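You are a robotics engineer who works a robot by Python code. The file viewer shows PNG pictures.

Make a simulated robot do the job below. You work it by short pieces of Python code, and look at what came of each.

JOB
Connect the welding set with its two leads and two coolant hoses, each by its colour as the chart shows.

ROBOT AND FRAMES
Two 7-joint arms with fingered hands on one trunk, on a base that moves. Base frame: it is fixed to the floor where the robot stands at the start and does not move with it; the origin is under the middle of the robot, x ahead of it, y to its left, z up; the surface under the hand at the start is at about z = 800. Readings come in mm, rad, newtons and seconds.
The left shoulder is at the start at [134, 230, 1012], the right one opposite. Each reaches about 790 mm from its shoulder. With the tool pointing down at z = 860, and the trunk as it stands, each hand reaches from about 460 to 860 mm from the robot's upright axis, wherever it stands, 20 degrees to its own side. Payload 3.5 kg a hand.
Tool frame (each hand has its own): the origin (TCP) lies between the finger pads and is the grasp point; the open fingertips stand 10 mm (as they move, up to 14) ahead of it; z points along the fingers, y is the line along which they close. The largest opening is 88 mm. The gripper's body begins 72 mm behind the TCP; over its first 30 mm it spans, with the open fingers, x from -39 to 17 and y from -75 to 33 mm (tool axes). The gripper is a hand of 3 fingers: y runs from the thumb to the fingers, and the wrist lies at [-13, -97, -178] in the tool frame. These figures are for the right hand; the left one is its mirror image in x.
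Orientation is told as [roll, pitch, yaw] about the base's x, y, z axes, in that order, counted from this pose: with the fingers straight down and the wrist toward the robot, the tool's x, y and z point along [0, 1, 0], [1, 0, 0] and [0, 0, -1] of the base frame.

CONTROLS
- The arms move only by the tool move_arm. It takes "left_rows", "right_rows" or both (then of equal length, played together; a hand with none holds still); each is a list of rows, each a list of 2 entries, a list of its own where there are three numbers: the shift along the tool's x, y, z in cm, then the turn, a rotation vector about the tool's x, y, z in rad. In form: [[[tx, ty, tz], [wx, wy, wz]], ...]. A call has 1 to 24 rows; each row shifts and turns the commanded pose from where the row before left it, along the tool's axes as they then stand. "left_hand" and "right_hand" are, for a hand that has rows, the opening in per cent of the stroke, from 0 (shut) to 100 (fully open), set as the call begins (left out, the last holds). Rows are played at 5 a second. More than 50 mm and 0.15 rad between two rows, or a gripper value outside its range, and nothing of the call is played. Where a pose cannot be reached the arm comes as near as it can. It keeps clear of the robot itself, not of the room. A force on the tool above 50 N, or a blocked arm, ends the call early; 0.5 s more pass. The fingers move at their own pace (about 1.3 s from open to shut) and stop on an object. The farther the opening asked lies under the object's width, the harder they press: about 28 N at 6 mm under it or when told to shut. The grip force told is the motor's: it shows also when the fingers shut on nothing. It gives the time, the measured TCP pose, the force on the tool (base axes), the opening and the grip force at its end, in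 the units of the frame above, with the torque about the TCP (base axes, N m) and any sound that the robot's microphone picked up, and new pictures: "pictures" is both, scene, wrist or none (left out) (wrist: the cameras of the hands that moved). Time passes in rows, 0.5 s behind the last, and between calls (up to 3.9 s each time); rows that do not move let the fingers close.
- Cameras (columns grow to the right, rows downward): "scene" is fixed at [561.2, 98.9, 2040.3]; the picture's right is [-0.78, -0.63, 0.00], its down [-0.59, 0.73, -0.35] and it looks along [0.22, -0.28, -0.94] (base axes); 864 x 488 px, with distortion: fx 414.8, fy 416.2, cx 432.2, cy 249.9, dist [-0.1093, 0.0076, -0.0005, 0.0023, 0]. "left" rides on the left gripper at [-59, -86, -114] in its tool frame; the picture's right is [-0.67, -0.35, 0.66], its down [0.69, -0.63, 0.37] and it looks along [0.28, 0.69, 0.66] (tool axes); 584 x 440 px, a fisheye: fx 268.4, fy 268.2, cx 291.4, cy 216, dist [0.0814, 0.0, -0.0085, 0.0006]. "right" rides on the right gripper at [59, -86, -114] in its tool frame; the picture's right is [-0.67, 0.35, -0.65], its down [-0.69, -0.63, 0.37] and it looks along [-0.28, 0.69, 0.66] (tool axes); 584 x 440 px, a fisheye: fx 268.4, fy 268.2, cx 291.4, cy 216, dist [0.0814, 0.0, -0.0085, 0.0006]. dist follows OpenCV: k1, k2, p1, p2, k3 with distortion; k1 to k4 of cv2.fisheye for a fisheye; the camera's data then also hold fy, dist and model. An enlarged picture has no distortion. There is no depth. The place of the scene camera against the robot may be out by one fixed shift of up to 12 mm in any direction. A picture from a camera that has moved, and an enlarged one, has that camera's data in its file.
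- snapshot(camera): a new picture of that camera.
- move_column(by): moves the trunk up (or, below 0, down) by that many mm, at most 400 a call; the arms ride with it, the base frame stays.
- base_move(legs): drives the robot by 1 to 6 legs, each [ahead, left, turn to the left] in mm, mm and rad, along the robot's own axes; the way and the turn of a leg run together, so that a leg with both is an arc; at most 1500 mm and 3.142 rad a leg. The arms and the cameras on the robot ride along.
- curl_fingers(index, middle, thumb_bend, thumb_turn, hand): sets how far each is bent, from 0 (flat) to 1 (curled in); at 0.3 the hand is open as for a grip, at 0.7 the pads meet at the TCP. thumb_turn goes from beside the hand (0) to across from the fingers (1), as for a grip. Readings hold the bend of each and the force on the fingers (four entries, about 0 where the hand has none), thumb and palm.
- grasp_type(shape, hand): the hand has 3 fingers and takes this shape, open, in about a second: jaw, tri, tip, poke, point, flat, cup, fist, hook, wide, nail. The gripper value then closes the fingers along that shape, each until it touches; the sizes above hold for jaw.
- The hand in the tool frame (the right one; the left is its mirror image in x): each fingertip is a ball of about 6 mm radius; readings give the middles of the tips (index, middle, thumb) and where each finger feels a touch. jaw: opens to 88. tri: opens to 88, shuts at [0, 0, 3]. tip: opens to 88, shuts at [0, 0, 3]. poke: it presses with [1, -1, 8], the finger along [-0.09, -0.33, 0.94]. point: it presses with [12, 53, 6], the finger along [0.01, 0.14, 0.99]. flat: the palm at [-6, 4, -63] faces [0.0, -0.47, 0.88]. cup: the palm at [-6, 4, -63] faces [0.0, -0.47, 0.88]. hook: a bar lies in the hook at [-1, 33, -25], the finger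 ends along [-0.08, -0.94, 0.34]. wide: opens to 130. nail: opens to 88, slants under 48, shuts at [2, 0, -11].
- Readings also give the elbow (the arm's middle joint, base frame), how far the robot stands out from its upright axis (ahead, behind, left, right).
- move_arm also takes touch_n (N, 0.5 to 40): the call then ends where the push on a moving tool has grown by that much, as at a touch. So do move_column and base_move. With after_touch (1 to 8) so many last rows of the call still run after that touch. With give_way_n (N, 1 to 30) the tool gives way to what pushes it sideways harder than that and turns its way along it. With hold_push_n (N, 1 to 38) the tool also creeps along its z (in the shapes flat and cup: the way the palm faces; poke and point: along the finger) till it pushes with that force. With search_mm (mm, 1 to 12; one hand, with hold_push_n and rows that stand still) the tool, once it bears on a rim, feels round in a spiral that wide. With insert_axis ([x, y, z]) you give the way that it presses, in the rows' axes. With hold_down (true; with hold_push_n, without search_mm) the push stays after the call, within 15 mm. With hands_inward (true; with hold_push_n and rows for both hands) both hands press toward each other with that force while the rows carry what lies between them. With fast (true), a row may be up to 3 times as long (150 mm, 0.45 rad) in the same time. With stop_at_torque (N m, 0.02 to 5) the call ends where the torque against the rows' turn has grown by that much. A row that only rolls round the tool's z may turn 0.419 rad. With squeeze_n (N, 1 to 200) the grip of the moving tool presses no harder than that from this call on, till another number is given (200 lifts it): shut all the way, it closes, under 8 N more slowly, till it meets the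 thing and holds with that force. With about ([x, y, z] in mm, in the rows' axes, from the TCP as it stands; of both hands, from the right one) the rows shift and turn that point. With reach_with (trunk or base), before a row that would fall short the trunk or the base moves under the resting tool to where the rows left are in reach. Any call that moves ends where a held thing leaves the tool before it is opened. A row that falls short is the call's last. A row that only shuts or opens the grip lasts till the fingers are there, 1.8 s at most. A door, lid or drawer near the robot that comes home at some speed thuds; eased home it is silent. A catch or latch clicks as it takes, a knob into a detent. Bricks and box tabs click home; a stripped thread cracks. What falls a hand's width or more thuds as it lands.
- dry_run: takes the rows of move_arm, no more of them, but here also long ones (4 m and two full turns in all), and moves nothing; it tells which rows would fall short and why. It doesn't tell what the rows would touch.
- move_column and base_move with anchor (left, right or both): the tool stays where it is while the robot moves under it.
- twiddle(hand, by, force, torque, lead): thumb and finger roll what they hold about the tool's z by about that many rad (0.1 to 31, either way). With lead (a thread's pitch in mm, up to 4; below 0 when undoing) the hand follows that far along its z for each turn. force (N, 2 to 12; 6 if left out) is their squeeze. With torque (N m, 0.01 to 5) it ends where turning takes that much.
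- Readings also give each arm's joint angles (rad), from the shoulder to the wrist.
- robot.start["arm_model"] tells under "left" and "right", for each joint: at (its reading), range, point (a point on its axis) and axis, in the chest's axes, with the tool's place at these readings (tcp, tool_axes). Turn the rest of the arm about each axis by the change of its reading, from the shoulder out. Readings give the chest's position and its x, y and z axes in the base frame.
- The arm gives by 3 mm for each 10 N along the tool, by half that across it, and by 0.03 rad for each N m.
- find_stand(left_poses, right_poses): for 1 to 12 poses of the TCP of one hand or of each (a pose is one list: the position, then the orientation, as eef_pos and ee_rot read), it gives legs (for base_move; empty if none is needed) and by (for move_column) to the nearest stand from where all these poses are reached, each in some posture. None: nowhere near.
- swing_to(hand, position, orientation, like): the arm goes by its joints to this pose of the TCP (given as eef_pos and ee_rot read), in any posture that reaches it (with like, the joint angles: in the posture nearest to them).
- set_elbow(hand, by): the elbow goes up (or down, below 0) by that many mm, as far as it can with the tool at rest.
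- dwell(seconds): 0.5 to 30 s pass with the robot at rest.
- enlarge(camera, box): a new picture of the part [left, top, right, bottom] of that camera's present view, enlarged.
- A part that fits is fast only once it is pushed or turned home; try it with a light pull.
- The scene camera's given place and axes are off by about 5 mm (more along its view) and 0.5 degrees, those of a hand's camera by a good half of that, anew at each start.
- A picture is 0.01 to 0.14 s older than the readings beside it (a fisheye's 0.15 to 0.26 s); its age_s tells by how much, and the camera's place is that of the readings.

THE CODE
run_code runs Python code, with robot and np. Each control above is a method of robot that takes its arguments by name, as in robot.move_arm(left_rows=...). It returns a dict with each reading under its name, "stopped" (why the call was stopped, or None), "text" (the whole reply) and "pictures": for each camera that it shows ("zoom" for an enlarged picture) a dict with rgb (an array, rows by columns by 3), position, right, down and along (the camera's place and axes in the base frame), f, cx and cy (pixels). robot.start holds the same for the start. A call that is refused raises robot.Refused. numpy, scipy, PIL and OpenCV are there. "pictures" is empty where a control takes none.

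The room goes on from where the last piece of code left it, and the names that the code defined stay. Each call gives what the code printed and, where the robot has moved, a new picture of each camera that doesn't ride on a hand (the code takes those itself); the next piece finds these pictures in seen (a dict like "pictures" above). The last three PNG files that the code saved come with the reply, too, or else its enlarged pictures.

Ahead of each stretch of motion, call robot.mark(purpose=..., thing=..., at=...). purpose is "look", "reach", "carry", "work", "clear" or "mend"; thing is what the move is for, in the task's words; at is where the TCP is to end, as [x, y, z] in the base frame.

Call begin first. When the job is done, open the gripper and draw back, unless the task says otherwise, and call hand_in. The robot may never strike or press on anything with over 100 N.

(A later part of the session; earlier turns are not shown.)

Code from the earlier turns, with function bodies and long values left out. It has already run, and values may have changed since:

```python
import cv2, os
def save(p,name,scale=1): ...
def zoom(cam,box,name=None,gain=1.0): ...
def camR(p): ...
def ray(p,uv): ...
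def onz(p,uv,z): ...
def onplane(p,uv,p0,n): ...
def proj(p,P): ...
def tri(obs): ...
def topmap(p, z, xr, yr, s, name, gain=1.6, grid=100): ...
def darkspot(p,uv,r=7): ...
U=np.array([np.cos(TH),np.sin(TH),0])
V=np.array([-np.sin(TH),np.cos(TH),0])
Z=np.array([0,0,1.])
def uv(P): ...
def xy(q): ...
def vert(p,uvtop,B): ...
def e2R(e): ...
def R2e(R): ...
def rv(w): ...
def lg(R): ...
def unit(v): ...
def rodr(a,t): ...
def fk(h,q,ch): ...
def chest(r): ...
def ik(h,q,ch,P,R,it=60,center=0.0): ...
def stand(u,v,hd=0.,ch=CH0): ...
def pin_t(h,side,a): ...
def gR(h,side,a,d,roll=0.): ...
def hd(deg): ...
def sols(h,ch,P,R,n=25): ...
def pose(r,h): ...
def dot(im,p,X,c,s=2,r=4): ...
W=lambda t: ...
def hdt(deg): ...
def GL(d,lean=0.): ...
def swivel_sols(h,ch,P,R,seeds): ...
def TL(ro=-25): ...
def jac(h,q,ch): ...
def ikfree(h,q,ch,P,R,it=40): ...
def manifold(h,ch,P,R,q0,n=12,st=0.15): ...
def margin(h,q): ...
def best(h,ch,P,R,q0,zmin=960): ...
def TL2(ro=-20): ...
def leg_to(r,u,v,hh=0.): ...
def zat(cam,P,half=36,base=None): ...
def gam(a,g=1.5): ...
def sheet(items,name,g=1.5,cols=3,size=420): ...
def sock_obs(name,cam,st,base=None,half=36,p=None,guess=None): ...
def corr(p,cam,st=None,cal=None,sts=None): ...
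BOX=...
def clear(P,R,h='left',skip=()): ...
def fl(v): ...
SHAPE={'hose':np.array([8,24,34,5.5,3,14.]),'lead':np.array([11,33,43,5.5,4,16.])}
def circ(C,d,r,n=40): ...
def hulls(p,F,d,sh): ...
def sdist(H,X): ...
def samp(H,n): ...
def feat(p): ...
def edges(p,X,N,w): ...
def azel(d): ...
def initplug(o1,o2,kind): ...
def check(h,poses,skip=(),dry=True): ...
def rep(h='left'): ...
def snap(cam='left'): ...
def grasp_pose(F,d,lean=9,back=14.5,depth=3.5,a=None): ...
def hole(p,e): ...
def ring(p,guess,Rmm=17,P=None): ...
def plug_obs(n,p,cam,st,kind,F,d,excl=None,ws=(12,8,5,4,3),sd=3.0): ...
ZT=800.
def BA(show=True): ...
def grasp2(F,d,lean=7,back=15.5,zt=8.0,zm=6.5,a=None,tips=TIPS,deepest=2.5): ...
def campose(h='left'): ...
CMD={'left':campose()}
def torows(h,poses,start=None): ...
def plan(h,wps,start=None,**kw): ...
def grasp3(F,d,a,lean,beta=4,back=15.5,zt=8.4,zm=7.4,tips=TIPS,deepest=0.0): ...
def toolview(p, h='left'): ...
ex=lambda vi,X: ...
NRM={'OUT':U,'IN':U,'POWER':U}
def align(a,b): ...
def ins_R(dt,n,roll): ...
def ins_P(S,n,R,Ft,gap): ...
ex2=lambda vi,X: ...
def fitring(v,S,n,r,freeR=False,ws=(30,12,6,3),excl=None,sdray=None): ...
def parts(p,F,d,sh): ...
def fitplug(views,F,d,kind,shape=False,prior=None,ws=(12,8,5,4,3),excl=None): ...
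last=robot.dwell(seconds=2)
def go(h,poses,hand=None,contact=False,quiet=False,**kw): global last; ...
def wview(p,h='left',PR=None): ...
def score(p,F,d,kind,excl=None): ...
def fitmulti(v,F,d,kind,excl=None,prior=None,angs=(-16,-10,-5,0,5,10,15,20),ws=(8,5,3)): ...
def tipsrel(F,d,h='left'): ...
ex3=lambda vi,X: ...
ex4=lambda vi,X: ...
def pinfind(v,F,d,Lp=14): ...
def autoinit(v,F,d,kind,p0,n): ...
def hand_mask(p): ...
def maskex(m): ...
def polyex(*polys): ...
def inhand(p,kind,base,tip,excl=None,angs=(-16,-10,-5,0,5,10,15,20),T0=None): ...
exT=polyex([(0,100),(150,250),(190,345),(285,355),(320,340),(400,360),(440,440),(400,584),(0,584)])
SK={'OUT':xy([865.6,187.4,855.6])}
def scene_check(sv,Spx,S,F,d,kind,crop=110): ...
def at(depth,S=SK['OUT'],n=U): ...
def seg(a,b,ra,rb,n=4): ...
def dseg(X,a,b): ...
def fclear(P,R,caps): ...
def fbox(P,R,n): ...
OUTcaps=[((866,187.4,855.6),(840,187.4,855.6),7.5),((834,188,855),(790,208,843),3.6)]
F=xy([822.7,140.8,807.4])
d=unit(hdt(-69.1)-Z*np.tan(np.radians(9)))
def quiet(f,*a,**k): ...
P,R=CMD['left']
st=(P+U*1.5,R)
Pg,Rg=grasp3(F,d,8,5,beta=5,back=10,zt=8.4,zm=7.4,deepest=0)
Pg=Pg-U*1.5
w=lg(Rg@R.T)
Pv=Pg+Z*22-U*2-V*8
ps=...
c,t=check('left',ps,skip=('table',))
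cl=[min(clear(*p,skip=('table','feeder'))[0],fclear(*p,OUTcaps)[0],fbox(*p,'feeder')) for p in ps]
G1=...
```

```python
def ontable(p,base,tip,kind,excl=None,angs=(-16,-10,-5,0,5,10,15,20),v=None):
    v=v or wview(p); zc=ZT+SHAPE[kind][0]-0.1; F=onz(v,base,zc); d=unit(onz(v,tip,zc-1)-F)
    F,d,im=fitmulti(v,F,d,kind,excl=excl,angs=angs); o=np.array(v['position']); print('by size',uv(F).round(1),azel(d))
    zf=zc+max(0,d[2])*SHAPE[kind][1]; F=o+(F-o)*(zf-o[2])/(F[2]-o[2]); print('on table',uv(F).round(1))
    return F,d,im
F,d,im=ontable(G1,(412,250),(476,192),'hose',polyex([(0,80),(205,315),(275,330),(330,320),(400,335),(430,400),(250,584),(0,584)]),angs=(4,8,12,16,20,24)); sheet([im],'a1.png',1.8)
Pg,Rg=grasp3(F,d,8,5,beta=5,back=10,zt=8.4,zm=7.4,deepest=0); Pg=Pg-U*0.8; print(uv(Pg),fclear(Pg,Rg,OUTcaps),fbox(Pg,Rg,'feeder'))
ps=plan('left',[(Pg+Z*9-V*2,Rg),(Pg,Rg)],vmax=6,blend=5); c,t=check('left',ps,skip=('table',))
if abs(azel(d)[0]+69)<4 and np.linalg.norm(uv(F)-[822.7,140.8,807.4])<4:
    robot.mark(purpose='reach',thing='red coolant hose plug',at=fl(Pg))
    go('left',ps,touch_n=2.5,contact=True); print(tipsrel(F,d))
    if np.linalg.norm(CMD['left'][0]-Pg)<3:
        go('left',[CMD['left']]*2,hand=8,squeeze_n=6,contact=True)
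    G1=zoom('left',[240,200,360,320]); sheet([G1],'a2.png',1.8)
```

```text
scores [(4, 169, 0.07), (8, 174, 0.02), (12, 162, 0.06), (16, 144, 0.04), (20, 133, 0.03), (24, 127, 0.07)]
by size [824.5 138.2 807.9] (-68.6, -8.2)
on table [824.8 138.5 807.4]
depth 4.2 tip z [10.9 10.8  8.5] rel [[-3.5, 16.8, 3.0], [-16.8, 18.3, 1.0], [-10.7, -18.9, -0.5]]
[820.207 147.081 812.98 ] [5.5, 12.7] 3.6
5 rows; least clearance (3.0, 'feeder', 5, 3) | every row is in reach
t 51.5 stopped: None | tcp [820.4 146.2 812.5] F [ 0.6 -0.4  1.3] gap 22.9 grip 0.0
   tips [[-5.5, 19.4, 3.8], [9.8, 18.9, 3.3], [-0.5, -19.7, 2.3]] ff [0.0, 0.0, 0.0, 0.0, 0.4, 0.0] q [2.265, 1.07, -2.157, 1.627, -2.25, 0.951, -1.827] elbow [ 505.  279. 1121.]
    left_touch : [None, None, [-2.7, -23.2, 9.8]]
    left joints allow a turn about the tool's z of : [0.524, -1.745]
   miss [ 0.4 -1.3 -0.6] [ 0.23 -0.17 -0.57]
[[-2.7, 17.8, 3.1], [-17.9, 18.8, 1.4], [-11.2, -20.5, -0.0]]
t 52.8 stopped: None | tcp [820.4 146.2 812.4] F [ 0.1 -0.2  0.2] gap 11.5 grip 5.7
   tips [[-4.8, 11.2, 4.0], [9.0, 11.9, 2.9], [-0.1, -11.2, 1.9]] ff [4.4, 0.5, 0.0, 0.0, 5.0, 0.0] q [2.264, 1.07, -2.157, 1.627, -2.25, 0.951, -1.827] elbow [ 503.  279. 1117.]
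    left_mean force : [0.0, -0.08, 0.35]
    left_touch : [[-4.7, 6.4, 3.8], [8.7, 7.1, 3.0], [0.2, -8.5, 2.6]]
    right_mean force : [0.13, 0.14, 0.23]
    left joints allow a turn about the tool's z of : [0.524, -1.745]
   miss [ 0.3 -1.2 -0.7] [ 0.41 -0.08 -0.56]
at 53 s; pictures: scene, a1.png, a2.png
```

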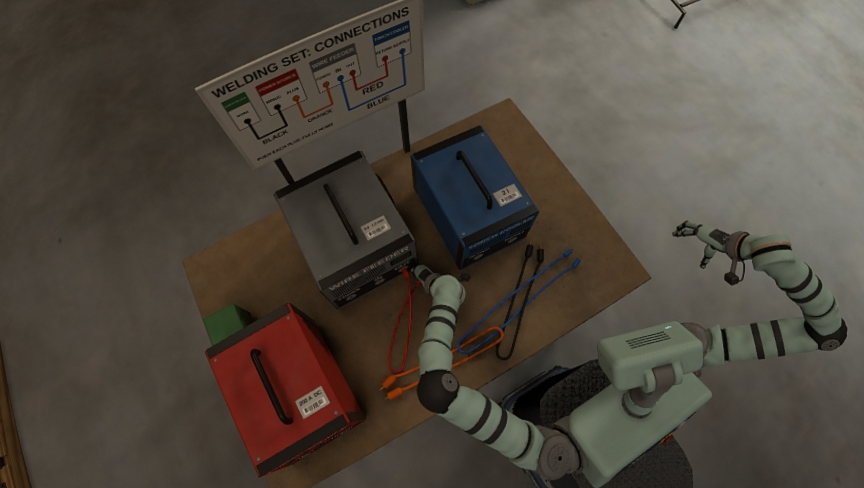

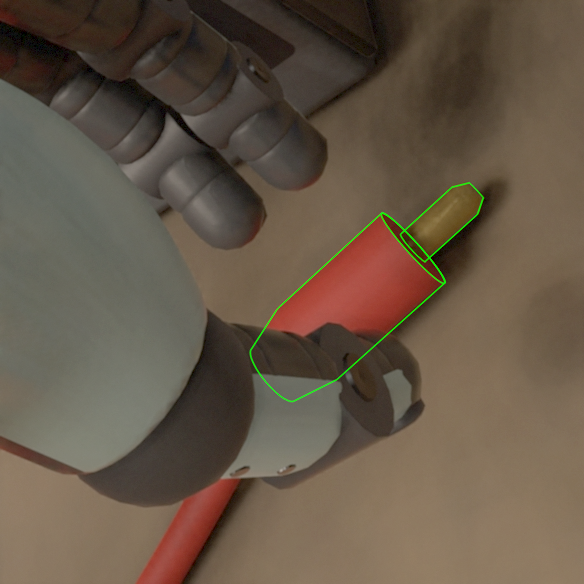

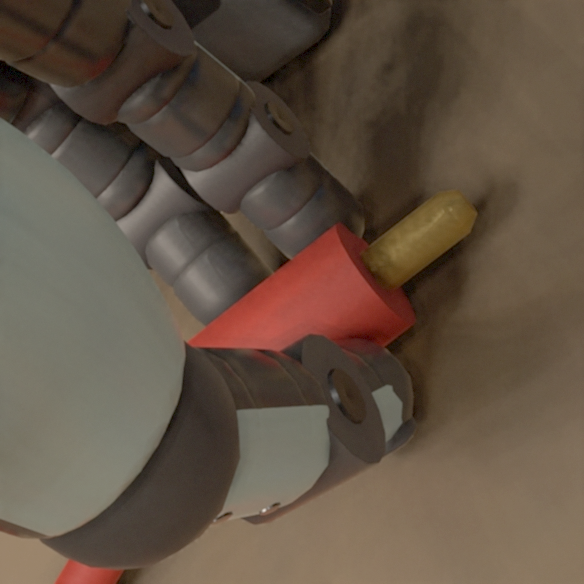

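```python
P,R=CMD['left']; Rn=rodr(Z,np.radians(16))@R; Pn=xy([716,32,P[2]])
robot.mark(purpose='carry',thing='red coolant hose plug, out from under the OUT plug',at=fl(Pn))
ps=plan('left',[(xy([795,120,P[2]+4]),R),(Pn+Z*4,Rn),(Pn+Z*0.6,Rn)],vmax=28,blend=25); c,t=check('left',ps,skip=('table',)); print([clear(*p,skip=('table',)) for p in ps])
if t.startswith('every'):
    go('left',ps)
    G1=zoom('left',[240,200,360,320]); sheet([G1],'a1.png',1.8)
```

```text
7 rows; least clearance (13.0, 'feeder', 5, 0) | every row is in reach
[(13.0, 'feeder', 5), (32.2, 'feeder', 5), (33.1, 'cooler', 8), (25.7, 'cooler', 5), (13.0, 'cooler', 5), (17.0, 'cooler', 5), (23.8, 'cooler', 5)]
t 54.6 stopped: None | tcp [714.3  31.2 814.8] F [ 0.2 -0.2 -0.7] gap 11.3 grip 5.7
   tips [[-4.3, 10.5, 4.6], [9.0, 11.9, 2.9], [0.9, -11.6, 2.5]] ff [4.0, 1.4, 0.0, 0.1, 5.4, 0.0] q [2.412, 0.81, -2.115, 1.936, -2.334, 1.477, -1.356] elbow [ 518.  200. 1152.]
    left_touch : [[-4.4, 6.9, 4.5], [10.0, 7.3, 2.8], [1.9, -7.9, 1.7]]
    left joints allow a turn about the tool's z of : [1.222, -4.712]
   miss [-1.9 -1.1  1.1] [ 0.23 -0.17 -0.31]
at 55 s; pictures: scene, a1.png
```

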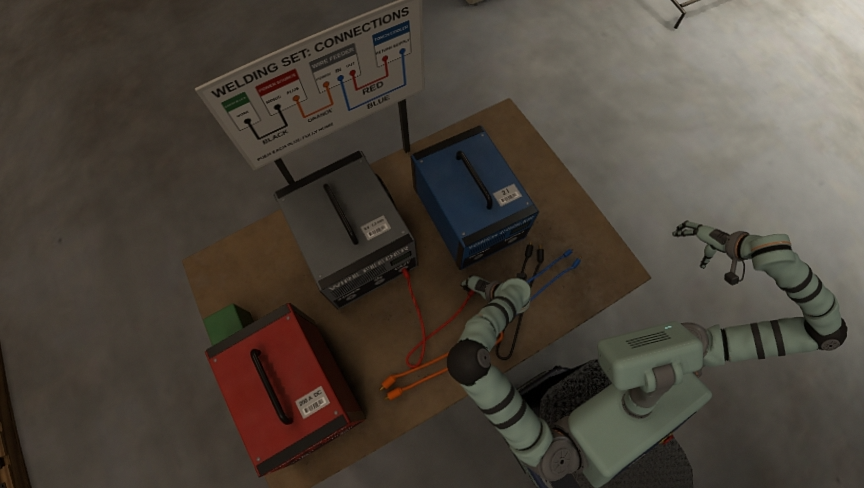

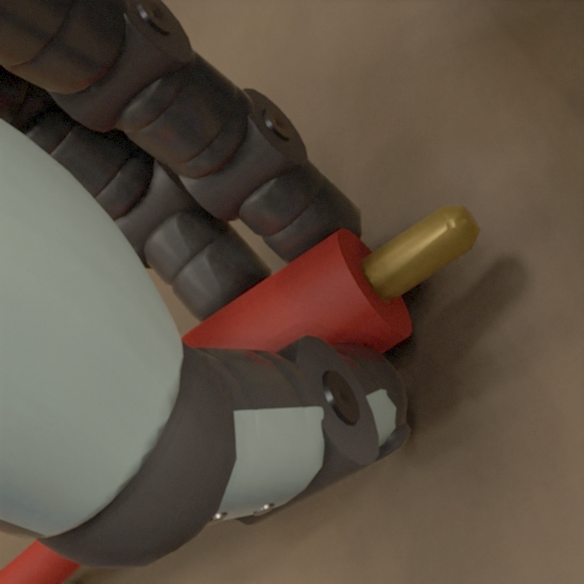

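```python
P,R=CMD['left']
Rn=gR('left',1,np.radians(21),hdt(-60),np.radians(3)); Pn=P-hdt(-60)*5+Z*4
ps=[(P-Z*0.8,R)]+plan('left',[(Pn,Rn)],start=(P-Z*0.8,R),vmax=5,wmax=0.11,blend=4); check('left',ps,skip=('table',))
robot.mark(purpose='reach',thing='red coolant hose plug',at=fl(Pn))
go('left',ps,hand=32)
G1=zoom('left',[240,200,360,320]); sheet([G1],'a1.png',1.8)
```

```text
6 rows; least clearance (25.0, 'cooler', 5, 0) | every row is in reach
t 57.1 stopped: None | tcp [713.3  35.6 816.9] F [ 0.3 -0.5  0.7] gap 27.6 grip 0.0
   tips [[-5.5, 19.2, 4.2], [10.2, 20.0, 3.6], [-0.1, -20.9, 2.8]] ff [0.1, 0.0, 0.0, 0.0, 0.1, 0.0] q [2.323, 1.073, -2.075, 2.142, -2.62, 1.251, -1.009] elbow [ 495.  273. 1135.]
    left joints allow a turn about the tool's z of : [3.84, -4.712]
   miss [ 0.6  0.3 -1.3] [-0.13  0.29 -0.07]
at 57 s; pictures: scene, a1.png
```

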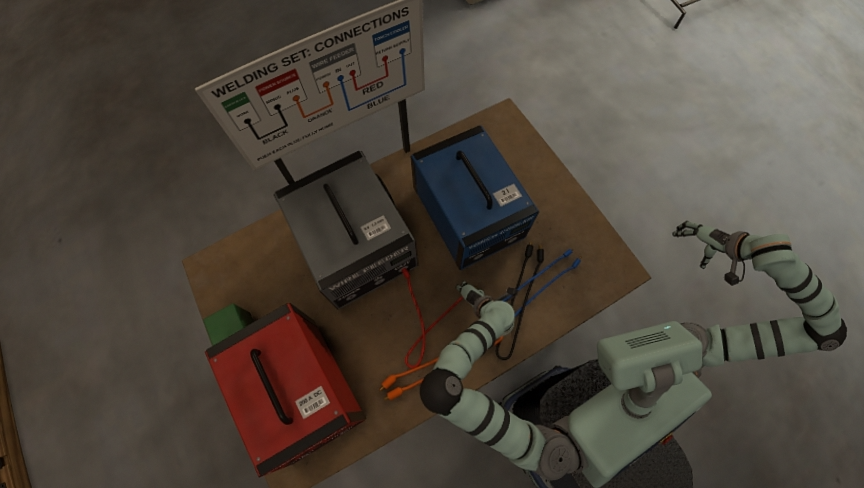

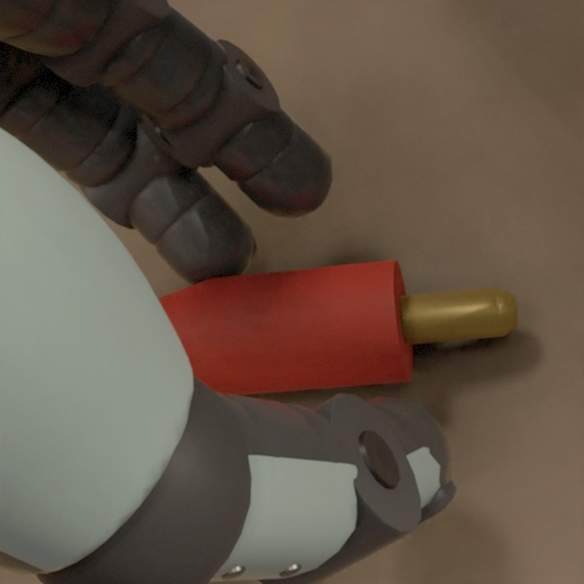

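```python
exO=polyex([(0,120),(150,280),(195,385),(300,408),(340,390),(420,398),(460,480),(350,584),(0,584)])
F,d,im=ontable(G1,(403,321),(518,312),'hose',exO,angs=(-4,0,3,6,9,12)); sheet([im],'a1.png',1.8); print(tipsrel(F,d))
for a in (24,28,31):
    for lean in (2,5): Pg,Rg=grasp3(F,d,a,lean,beta=4,back=15.5,zt=8.2,zm=7.0)
```

```text
scores [(-4, 205, 0.07), (0, 197, 0.06), (3, 244, 0.06), (6, 247, 0.06), (9, 235, 0.07), (12, 208, 0.09)]
by size [715.4  25.9 807.6] (-83.2, -9.3)
on table [715.5  26.  807.4]
[[-12.9, 18.5, 7.4], [-26.0, 13.7, 0.2], [-1.9, -20.4, 6.5]]
depth 2.4 tip z [10.6  7.   9. ] rel [[-8.6, 17.0, 1.8], [-21.0, 18.3, -3.8], [-15.2, -18.8, -0.9]]
depth 2.7 tip z [11.8  8.3  8.3] rel [[-8.6, 16.9, 3.0], [-20.9, 18.5, -2.6], [-15.2, -18.8, -1.6]]
depth 2.9 tip z [11.5  7.   9.6] rel [[-8.5, 17.0, 2.7], [-20.4, 18.3, -3.8], [-15.0, -18.9, -0.3]]
depth 2.6 tip z [12.1  7.6  8.3] rel [[-8.6, 16.8, 3.3], [-20.4, 18.5, -3.1], [-15.0, -18.8, -1.6]]
depth 3.3 tip z [12.1  7.  10. ] rel [[-8.5, 16.9, 3.4], [-20.0, 18.3, -3.7], [-14.9, -18.9, 0.2]]
depth 2.5 tip z [12.2  7.2  8.3] rel [[-8.5, 16.8, 3.5], [-20.0, 18.5, -3.5], [-14.9, -18.8, -1.6]]
at 57 s; pictures: a1.png
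```

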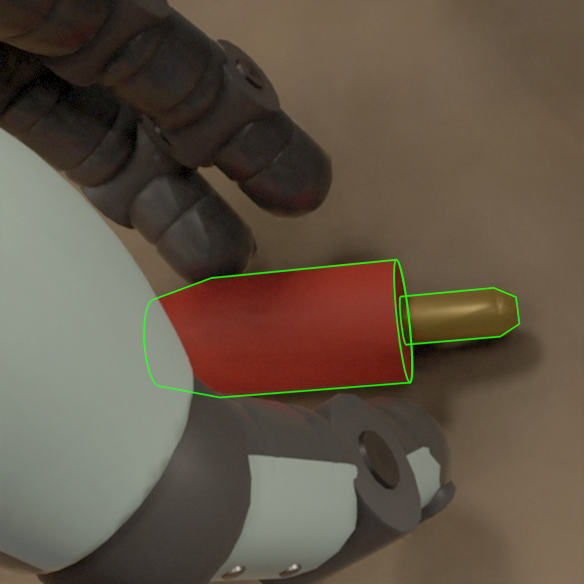

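```python
d=unit(hdt(-83.7)-Z*np.tan(np.radians(9)))
Pg,Rg=grasp3(F,d,30,4.3,beta=4,back=15.7,zt=8.1,zm=7.0)
P,R=CMD['left']
ps=plan('left',[((P+Pg)/2+Z*3,rv(lg(Rg@R.T)*0.8)@R),(Pg,Rg)],vmax=4,wmax=0.12,blend=3); c,t=check('left',ps,skip=('table',))
go('left',ps,hand=28,touch_n=2.5,contact=True); print(tipsrel(F,d))
g=zoom('left',[240,200,360,320]); sheet([g],'a1.png',1.8)
```

```text
depth 2.6 tip z [12.   7.1  8.5] rel [[-8.7, 16.8, 3.3], [-20.4, 18.4, -3.6], [-15.1, -18.8, -1.3]]
6 rows; least clearance (27.6, 'cooler', 5, 5) | every row is in reach
t 58.7 stopped: None | tcp [715.3  42.7 812.1] F [-0.2 -0.2  0.4] gap 25.3 grip 0.0
   tips [[-5.2, 17.9, 3.9], [8.7, 18.9, 2.9], [-0.8, -18.7, 3.0]] ff [0.1, 0.4, 0.0, 0.1, 0.4, 0.0] q [2.255, 1.255, -2.093, 2.101, -2.576, 0.709, -1.328] elbow [ 466.  321. 1114.]
    left_touch : [None, [12.7, 16.4, 9.3], [5.1, -21.3, 9.5]]
    left joints allow a turn about the tool's z of : [3.665, -6.283]
   miss [ 1.7  1.4 -0.3] [ 0.03 -0.   -0.24]
[[-8.0, 17.2, 3.4], [-20.4, 19.6, -2.6], [-14.8, -18.8, -1.2]]
at 59 s; pictures: scene, a1.png
```

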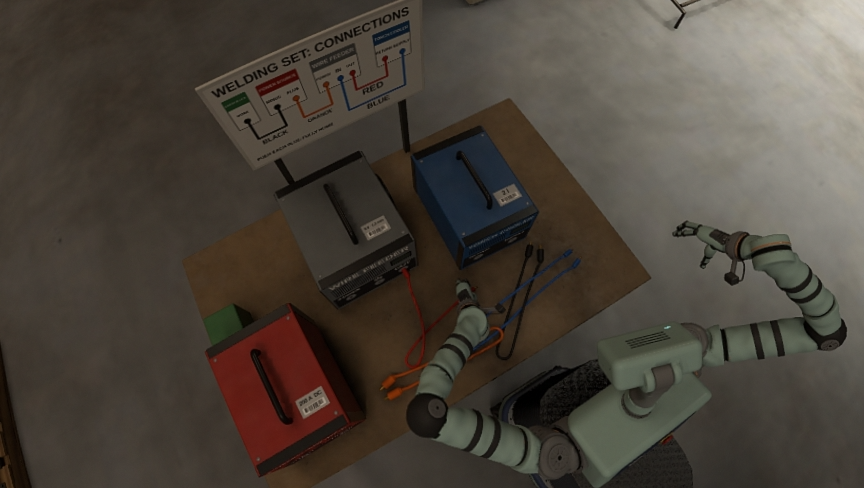

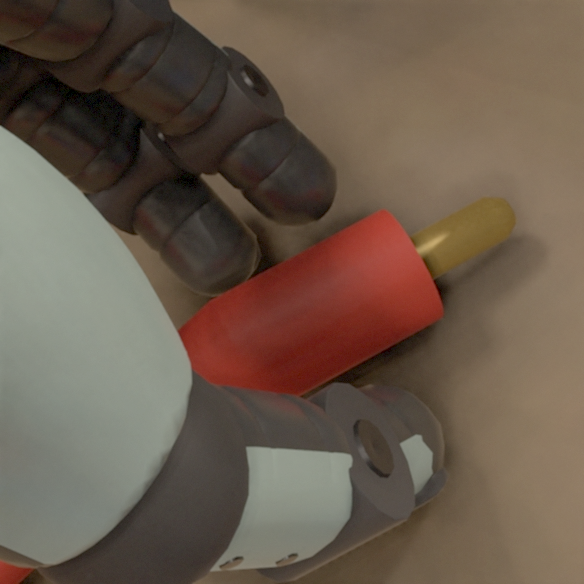

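```python
P,R=CMD['left']
go('left',[(P-d*0.6+Z*0.2,R)]*2,hand=0,squeeze_n=7,contact=True); print(last['left_bend'])
G1=zoom('left',[240,200,360,320]); sheet([G1],'a1.png',1.8)
```

```text
t 59.6 stopped: None | tcp [715.5  41.5 813.3] F [1.1 1.2 4.1] gap 9.2 grip 0.0
   tips [[-5.6, 9.9, 4.0], [9.2, 9.3, 3.6], [-0.6, -14.8, 2.7]] ff [0.8, 4.3, 0.1, 0.1, 0.8, 0.0] q [2.257, 1.255, -2.093, 2.101, -2.576, 0.71, -1.328] elbow [ 471.  324. 1118.]
    left_touch : [[-5.0, 6.1, 4.9], [11.7, 7.1, 8.4], [0.7, -10.5, 4.3]]
    left joints allow a turn about the tool's z of : [3.665, -6.283]
   miss [ 2.  -0.6  1.4] [-0.03 -0.16 -0.12]
[0.65, 0.67, 0.64, 1.0]
at 60 s; pictures: scene, a1.png
```

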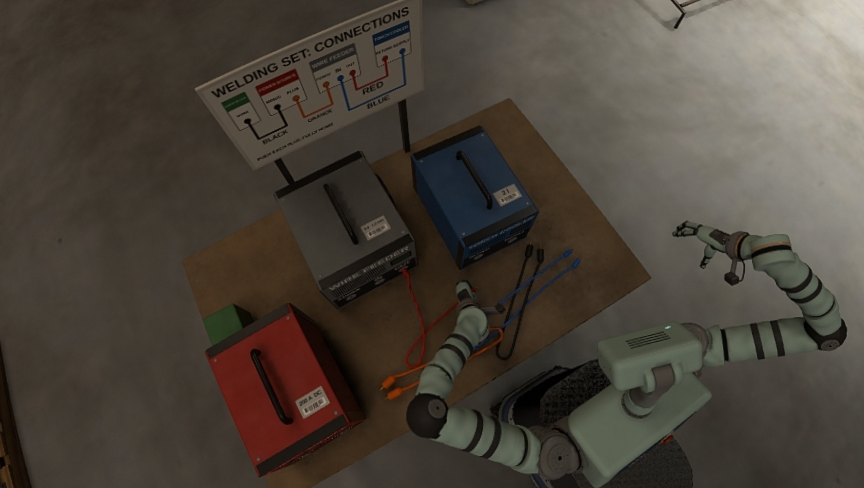

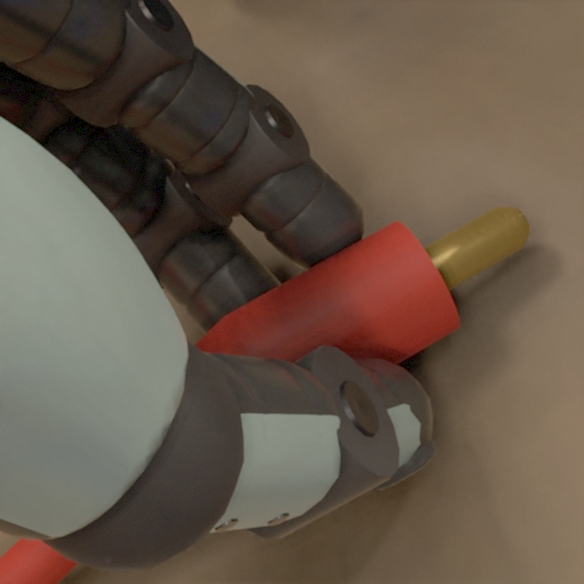

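```python
P,R=CMD['left']
go('left',[(P+Z*1.1,R)]*3,contact=True); print(last['left_bend'])
G1=zoom('left',[240,200,360,320])
Ft,dt,im=inhand(G1,'hose',(436,270),(527,222),exT,angs=(-20,-16,-12,-8,-4,0,4)); sheet([im,G1],'a1.png',1.8)
```

```text
t 60.7 stopped: None | tcp [714.   42.6 812.7] F [-0.9  0.2  0.8] gap 8.1 grip 4.8
   tips [[-5.0, 8.8, 2.9], [10.3, 8.4, 3.3], [-0.2, -13.9, 3.4]] ff [3.4, 2.0, 0.0, 0.0, 5.3, 0.0] q [2.26, 1.258, -2.094, 2.105, -2.573, 0.71, -1.33] elbow [ 467.  328. 1115.]
    left_mean force : [-0.13, -0.38, 0.35]
    left_touch : [[-4.9, 4.8, 3.8], [9.2, 4.7, 3.1], [1.1, -9.6, 3.1]]
    right_mean force : [-0.38, -0.18, -0.05]
    left joints allow a turn about the tool's z of : [3.665, -6.283]
   miss [ 0.7  0.9 -0.4] [-0.03  0.02 -0.12]
[0.67, 0.67, 0.65, 1.0]
scores [(-20, 147, 0.05), (-16, 159, 0.09), (-12, 175, 0.07), (-8, 177, 0.07), (-4, 158, 0.08), (0, 150, 0.07), (4, 145, 0.08)]
F [-11.8  -1.7  11. ] d [-0.862  0.041  0.505] tilt 30.3 yaw 2.3 tips(along,y,deep) [[-9.5, 10.9, -3.6], [-22.5, 11.0, 4.5], [-14.3, -11.6, -0.8]]
at 61 s; pictures: scene, a1.png
```

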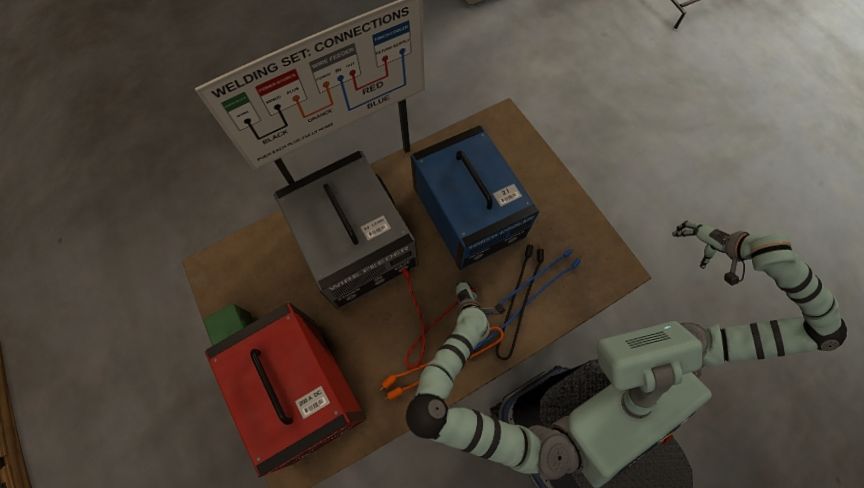

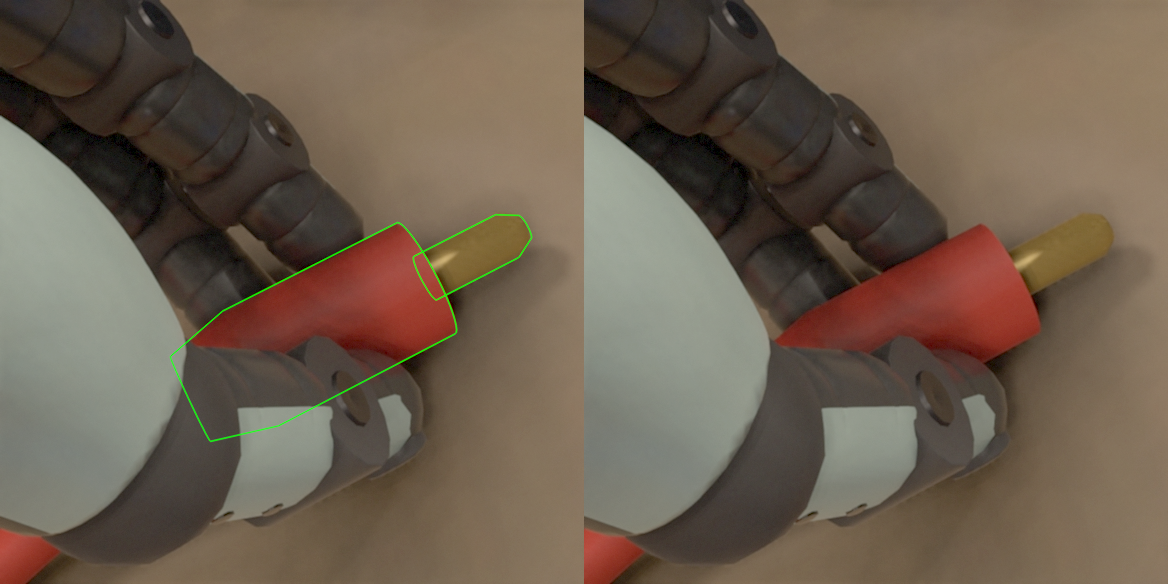

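```python
SK['RETURN']=xy([785.5,-27,855.6]); n=NRM['RETURN']; BOX['cooler']=((783,1080),(-210,42),(800,1000))
Ri=ins_R(dt,n,0); Pi=ins_P(SK['RETURN'],n,Ri,Ft,25); P,R=CMD['left']; w=lg(Ri@R.T)
print('home',clear(ins_P(SK['RETURN'],n,Ri,Ft,0),Ri))
ps=plan('left',[(xy([705,20,840]),rv(w*0.3)@R),(xy([712,-15,860]),rv(w*0.75)@R),(Pi,Ri)],vmax=18,wmax=0.145,blend=18); c,t=check('left',ps,skip=('table',))
if c[0]>8 and t.startswith('every'):
    robot.mark(purpose='carry',thing='red coolant hose plug to RETURN',at=fl(Pi))
    go('left',ps,hand=0,squeeze_n=7)
    G1=zoom('left',[255,175,395,315]); sv=zat('scene',SK['RETURN'],8); sheet([G1,sv],'a1.png',1.8)
```

```text
home (-0.7, 'cooler', 0)
11 rows; least clearance (24.2, 'cooler', 0, 10) | every row is in reach
t 63.4 stopped: None | tcp [746.7 -22.2 857.8] F [-0.4  0.3 -0.2] gap 8.8 grip 6.4
   tips [[-5.0, 8.8, 2.9], [8.8, 10.5, 4.1], [1.2, -14.2, 2.8]] ff [3.0, 2.9, 0.0, 0.0, 5.1, 0.0] q [2.353, 0.583, -1.927, 1.635, -2.346, 1.953, -0.672] elbow [ 539.  133. 1135.]
    left_touch : [[-3.0, 5.1, 4.8], [8.9, 6.0, 2.7], [0.1, -9.4, 2.8]]
    left joints allow a turn about the tool's z of : [1.222, -3.84]
   miss [ 0.5  0.2 -1. ] [ 0.22  0.06 -0.37]
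at 63 s; pictures: scene, a1.png
```

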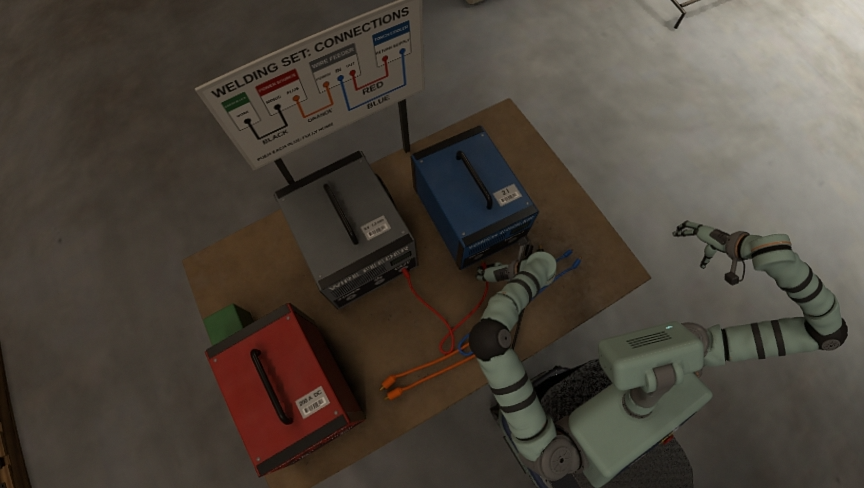

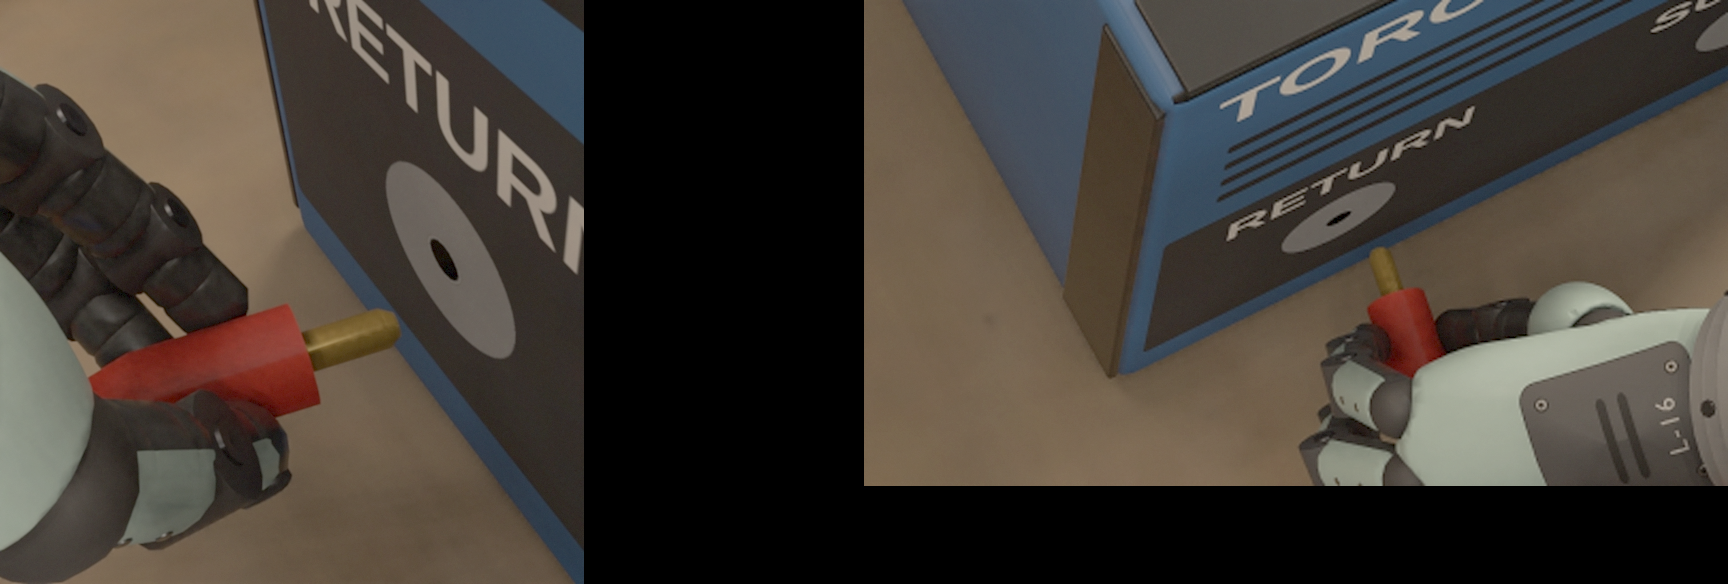

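```python
def aim(G,sv,n,kind,hole_px,base,tip,excl,shole=None,sexcl=None,angs=(-20,-16,-12,-8,-4,0,4,8,12),S0=None):
    v=wview(G); P,R=CMD['left']; o=np.array(v['position'])
    S,_,e=fitring(v,o+ray(v,hole_px)[0]*np.linalg.norm(S0-o),n,16.08,ws=(12,6,3,3)); print('socket',uv(S).round(1),'(was',uv(S0).round(1),') err',round(e,2))
    Ft,dt,im=inhand(G,kind,base,tip,excl,angs=angs); F,d=P+R@Ft,R@dt; Lp=SHAPE[kind][5]; l=np.cross(Z,n)
    pr=lambda s,F,d:print(s,'tip-socket (ahead,left,up)',np.array([(F+d*Lp-S)@n,(F+d*Lp-S)@l,(F+d*Lp-S)[2]]).round(1),'pin yaw,pitch',np.degrees([np.arcsin(d@l),np.arcsin(d[2])]).round(1))
    pr('hand cam:',F,d); ims=[im]
    if shole is not None:
        vs=corr(sv,'scene'); vs['position']=vs['position']-(onplane(vs,shole,S,vs['along'])-S)
        F2,d2,_,ims,e=fitplug([v,vs],F,d,kind,excl=lambda vi,X:(excl if vi==0 else sexcl)(0,X),ws=(8,6,4,3)); pr('both cams:',F2,d2); F,d=F2,d2
    cv2.polylines(ims[0],[np.round(proj(v,circ(S,n,16,60))*8).astype(np.int32)],True,(255,255,0),1,cv2.LINE_AA,3); sheet(ims,'a1.png',1.8)
    return S,R.T@(F-P),R.T@d
exT3=polyex([(0,240),(60,330),(98,398),(190,402),(210,386),(275,404),(310,470),(280,584),(0,584)],[(150,280),(250,280),(250,318),(190,335)])
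S,Ft,dt=aim(G1,sv,n,'hose',(444,259),(308,351),(398,326),exT3,shole=(474,218),sexcl=polyex([(470,325),(525,325),(528,372),(580,350),(575,305),(700,305),(700,486),(470,486)]),S0=SK['RETURN'])
```

```text
socket [785.1 -28.2 857.6] (was [785.5 -27.  855.6] ) err 0.44
scores [(-20, 97, 0.05), (-16, 101, 0.07), (-12, 105, 0.07), (-8, 127, 0.09), (-4, 131, 0.08), (0, 133, 0.06), (4, 133, 0.07), (8, 129, 0.1), (12, 126, 0.13)]
F [-11.   -3.1  13. ] d [-0.866 -0.189  0.464] tilt 28.2 yaw -10.9 tips(along,y,deep) [[-12.1, 9.7, -6.1], [-23.8, 9.2, 1.5], [-13.1, -13.9, -3.2]]
hand cam: tip-socket (ahead,left,up) [-10.6  -3.4  -4. ] pin yaw,pitch [-13.3   2.1]
both cams: tip-socket (ahead,left,up) [-10.2  -2.3  -5.9] pin yaw,pitch [-13.4   1.7]
at 63 s; pictures: a1.png
```

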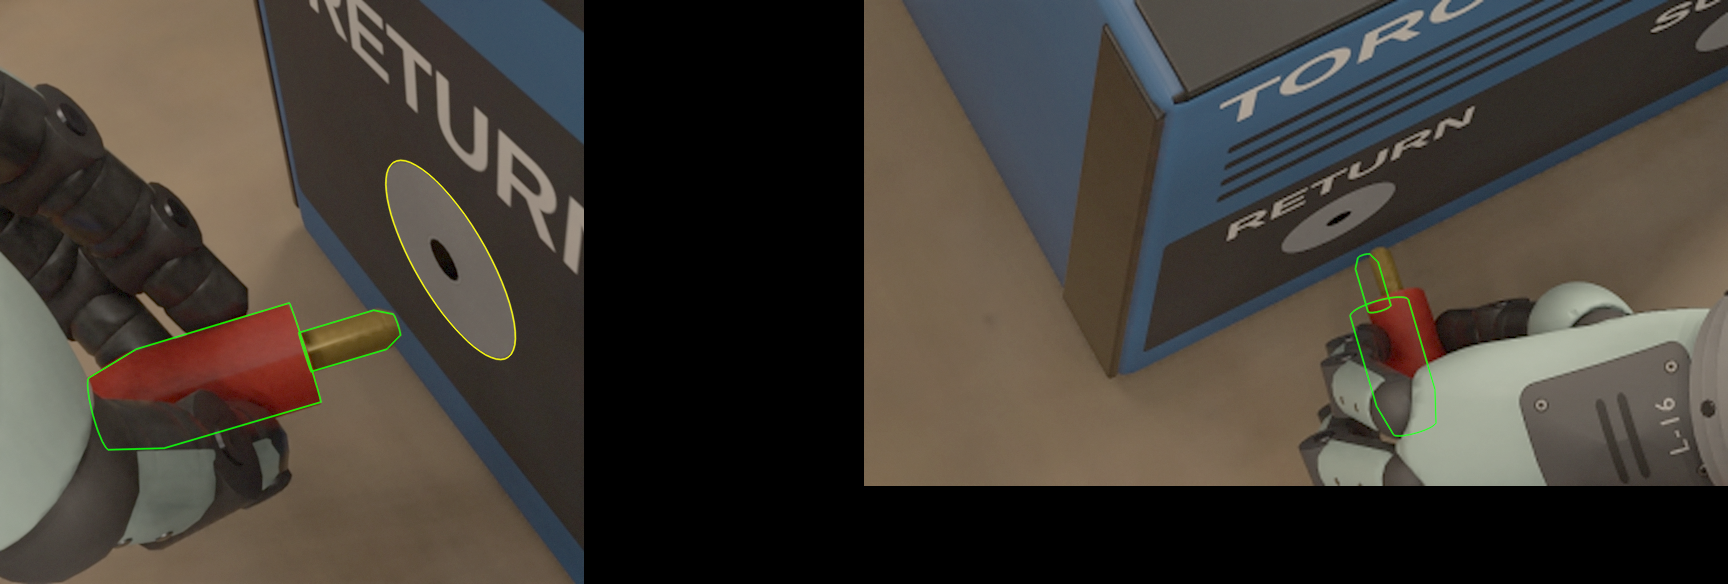

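```python
def aim(G,sv,n,kind,hole_px,base,tip,excl,shole=None,stip=None,sexcl=None,angs=(-20,-16,-12,-8,-4,0,4,8,12),S0=None):
    v=wview(G); P,R=CMD['left']; o=np.array(v['position'])
    S,_,e=fitring(v,o+ray(v,hole_px)[0]*np.linalg.norm(S0-o),n,16.08,ws=(12,6,3,3)); print('socket',uv(S).round(1),'(was',uv(S0).round(1),') err',round(e,2))
    Ft,dt,im=inhand(G,kind,base,tip,excl,angs=angs); F,d=P+R@Ft,R@dt; Lp=SHAPE[kind][5]; l=np.cross(Z,n)
    pr=lambda s,F,d:print(s,'tip-socket (ahead,left,up)',np.array([(F+d*Lp-S)@n,(F+d*Lp-S)@l,(F+d*Lp-S)[2]]).round(1),'pin yaw,pitch',np.degrees([np.arcsin(d@l),np.arcsin(d[2])]).round(1))
    pr('hand cam:',F,d); ims=[im]
    if shole is not None:
        vs=corr(sv,'scene'); vs['position']=vs['position']-(onplane(vs,shole,S,vs['along'])-S)
        X,er=tri([(v,proj(v,F+d*Lp)[0]),(vs,stip)]); sh=unit(F-o)*((X-F-d*Lp)@unit(F-o)); print('rays meet',er,'shift along the view',round(float(sh@unit(F-o)),1)); F=F+sh; pr('by rays:',F,d)
        if sexcl:
            F2,d2,_,im2,e=fitplug([vs],F,d,kind,excl=sexcl,ws=(6,4,3),prior=lambda F_,d_:np.r_[(F_-F)@vs['along']/0.2,(d_-d)@vs['along']/0.01]); pr('scene fit:',F2,d2); ims+=im2
    cv2.polylines(ims[0],[np.round(proj(v,circ(S,n,16,60))*8).astype(np.int32)],True,(255,255,0),1,cv2.LINE_AA,3); sheet(ims,'a1.png',1.8)
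    return S,R.T@(F-P),R.T@d
v=wview(G1)
for az in (-6,-4.5,-2.8,-1):
    x,_,e=fitring(v,S,hdt(az),16.08,ws=(5,3)); print(az,uv(x).round(1),round(e,2))
S,Ft,dt=aim(G1,sv,n,'hose',(444,259),(308,351),(398,326),exT3,shole=(474,218),stip=(515,249),sexcl=polyex([(470,325),(525,325),(528,372),(580,350),(575,305),(700,305),(700,486),(470,486)]),S0=SK['RETURN'],angs=(-10,-7,-4,-1,2))
```

```text
-6 [784.7 -28.8 858.7] 1.55
-4.5 [782.8 -31.6 862.6] 0.84
-2.8 [785.1 -28.1 857.6] 0.46
-1 [786.4 -26.4 854.6] 0.93
socket [785.1 -28.2 857.6] (was [785.5 -27.  855.6] ) err 0.44
scores [(-10, 108, 0.05), (-7, 129, 0.08), (-4, 131, 0.08), (-1, 133, 0.07), (2, 143, 0.08)]
F [-11.   -3.2  12.7] d [-0.879 -0.216  0.424] tilt 25.7 yaw -12.5 tips(along,y,deep) [[-12.0, 9.6, -6.3], [-24.0, 8.7, 0.8], [-12.5, -14.1, -3.7]]
hand cam: tip-socket (ahead,left,up) [-10.8  -3.9  -3.2] pin yaw,pitch [-14.9   4.4]
rays meet [0.0, 0.0] shift along the view -2.9
by rays: tip-socket (ahead,left,up) [-11.3  -5.4  -0.7] pin yaw,pitch [-14.9   4.4]
scene fit: tip-socket (ahead,left,up) [-11.1  -4.9  -0.8] pin yaw,pitch [-10.6   3.8]
at 63 s; pictures: a1.png
```

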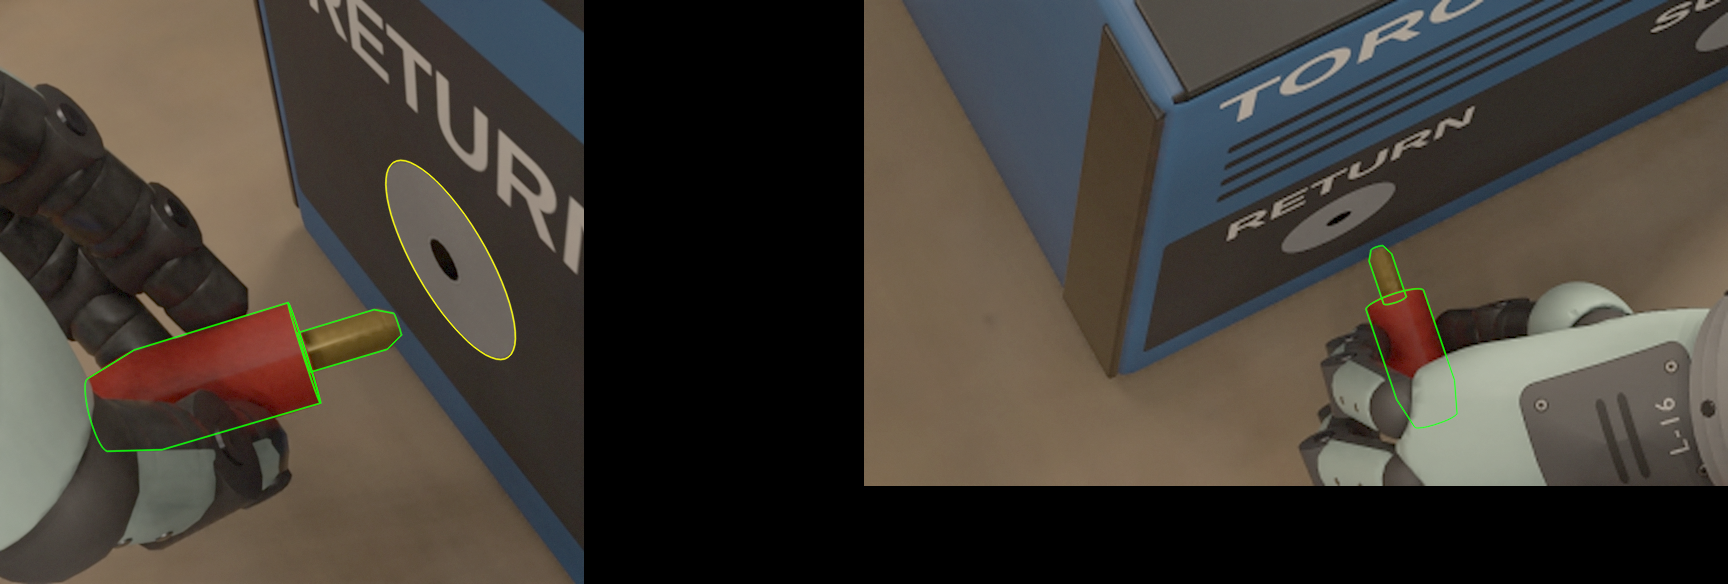

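```python
P,R=CMD['left']; l=np.cross(Z,n); SK['RETURN']=S
tip_t=R.T@(S-n*11.2-l*5.1-Z*0.8-P)
Rn=rodr(Z,np.radians(8))@rodr(l,np.radians(-2.5))@R
def at(depth,Rr=None,off=0):
    Rr=Rn if Rr is None else Rr; return (S+n*depth+off-Rr@tip_t,Rr)
def camgap(P,R): return round(float(min((S-(P+R@np.array(c,float)))@n-11.5 for c in [(-60,-89,-117),(-67,-105,-132)])),1)
print('camera gap at home',camgap(*at(17.5)))
ps=[at(-8.5,rv(lg(Rn@R.T)*0.6)@R,-l*2),at(-5.5),at(-3),at(-0.5),at(2),at(4.5),at(7),at(9)]; check('left',ps,skip=('table',))
robot.mark(purpose='work',thing='red coolant hose plug into RETURN',at=fl(at(15)[0]))
go('left',ps,touch_n=4,contact=True)
def depth(): 
    Pm=(campose()[0]+pose(last,'left')[0])/2; e=Pm+pose(last,'left')[1]@tip_t-S; print('tip (in,left,up)',np.array([e@n,e@np.cross(Z,n),e[2]]).round(1))
depth()
G1=zoom('left',[255,175,395,315]); sv=zat('scene',S,8); sheet([G1,sv],'a1.png',1.8)
```

```text
camera gap at home 5.1
8 rows; least clearance (6.9, 'cooler', 0, 7) | every row is in reach
t 65.6 stopped: stopped in row 8 (left hand): the force on the tool changed by as much as was asked; the commanded pose now lies on the row's line, as far along as the tool got | tcp [761.6 -22.3 857.8] F [-2.2  1.5 -1.1] gap 9.6 grip 6.6
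   tips [[-5.9, 7.8, 3.5], [9.6, 9.5, 3.3], [0.2, -12.5, 2.7]] ff [4.2, 3.6, 0.1, 0.0, 7.5, 0.0] q [2.34, 0.504, -1.95, 1.485, -2.325, 2.011, -0.642] elbow [ 539.  108. 1123.]
    left_touch : [[-4.8, 4.8, 3.6], [8.8, 6.2, 2.0], [-1.0, -9.0, 2.4]]
    left joints allow a turn about the tool's z of : [1.396, -3.665]
    stopped in row 8 (left hand) : the force on the tool changed by as much as was asked; the commanded pose now lies on the row's line, as far along as the tool got
   miss [-3.3 -0.3  0. ] [-0.2  -0.09  0.1 ]
tip (in,left,up) [ 5.8 -0.4  0.1]
at 66 s; pictures: scene, a1.png
```

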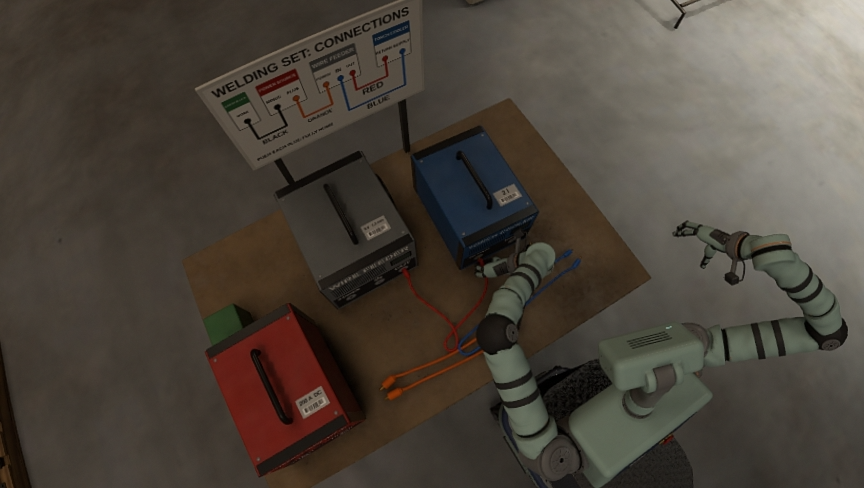

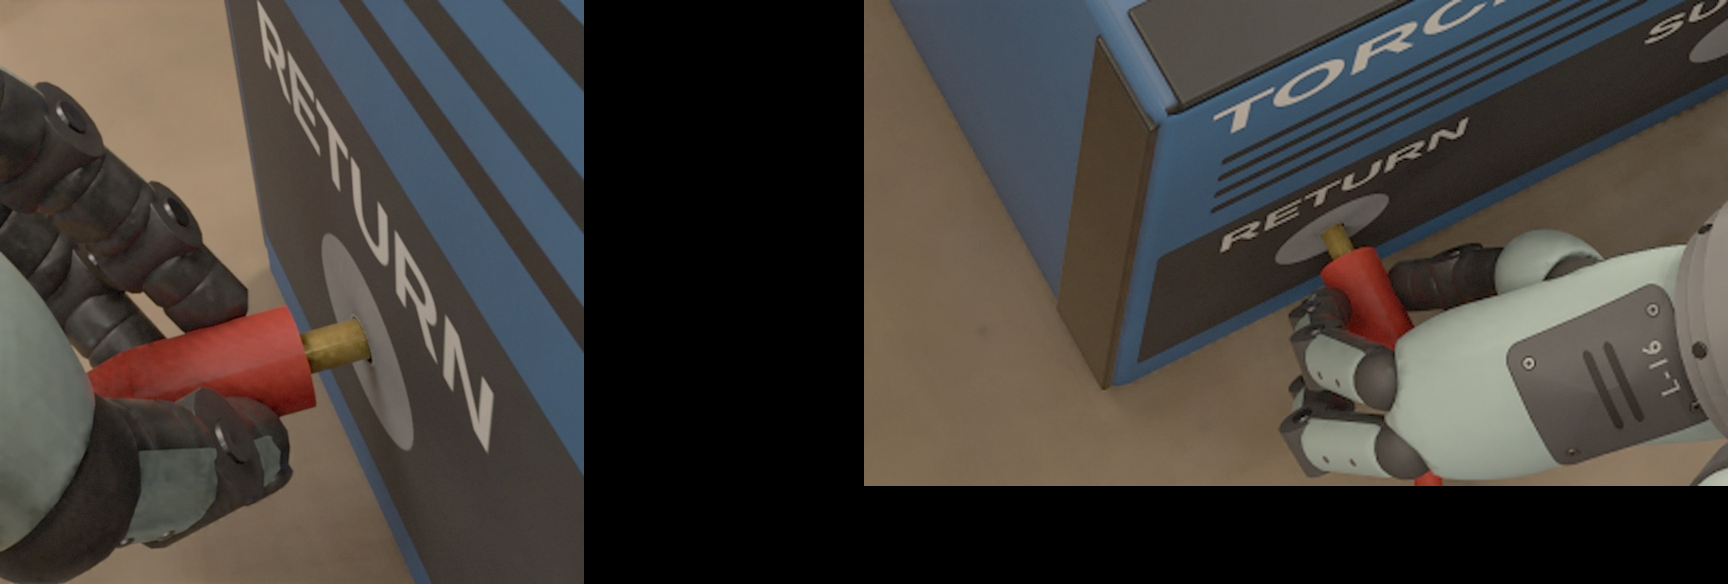

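```python
ps=[at(x) for x in (7,10,13,16,18.5,20)]
go('left',ps,hand=0,squeeze_n=21,touch_n=22,contact=True); depth(); print('torque',uv(np.array(last['left_wrist_torque'])))
G1=zoom('left',[255,175,395,315]); sv=zat('scene',S,8); sheet([G1,sv],'a1.png',1.8)
```

```text
t 67.2 stopped: None | tcp [769.  -21.6 860.1] F [-19.4  -0.5   2.5] gap 7.4 grip 21.1
   tips [[-6.3, 6.9, 2.9], [10.3, 9.8, 4.0], [5.2, -11.8, 2.0]] ff [12.4, 7.6, 0.1, 0.0, 22.3, 0.0] q [2.33, 0.483, -1.958, 1.415, -2.309, 2.0, -0.693] elbow [ 541.  102. 1119.]
    left_touch : [[-4.4, 3.9, 4.1], [10.1, 6.6, 1.6], [4.3, -8.2, 1.4]]
    left joints allow a turn about the tool's z of : [1.571, -3.84]
   miss [-6.9  0.6  1.9] [0.27 0.6  0.39]
tip (in,left,up) [13.1  0.5  1.5]
torque [-0.017  0.015  0.09 ]
at 67 s; pictures: scene, a1.png
```

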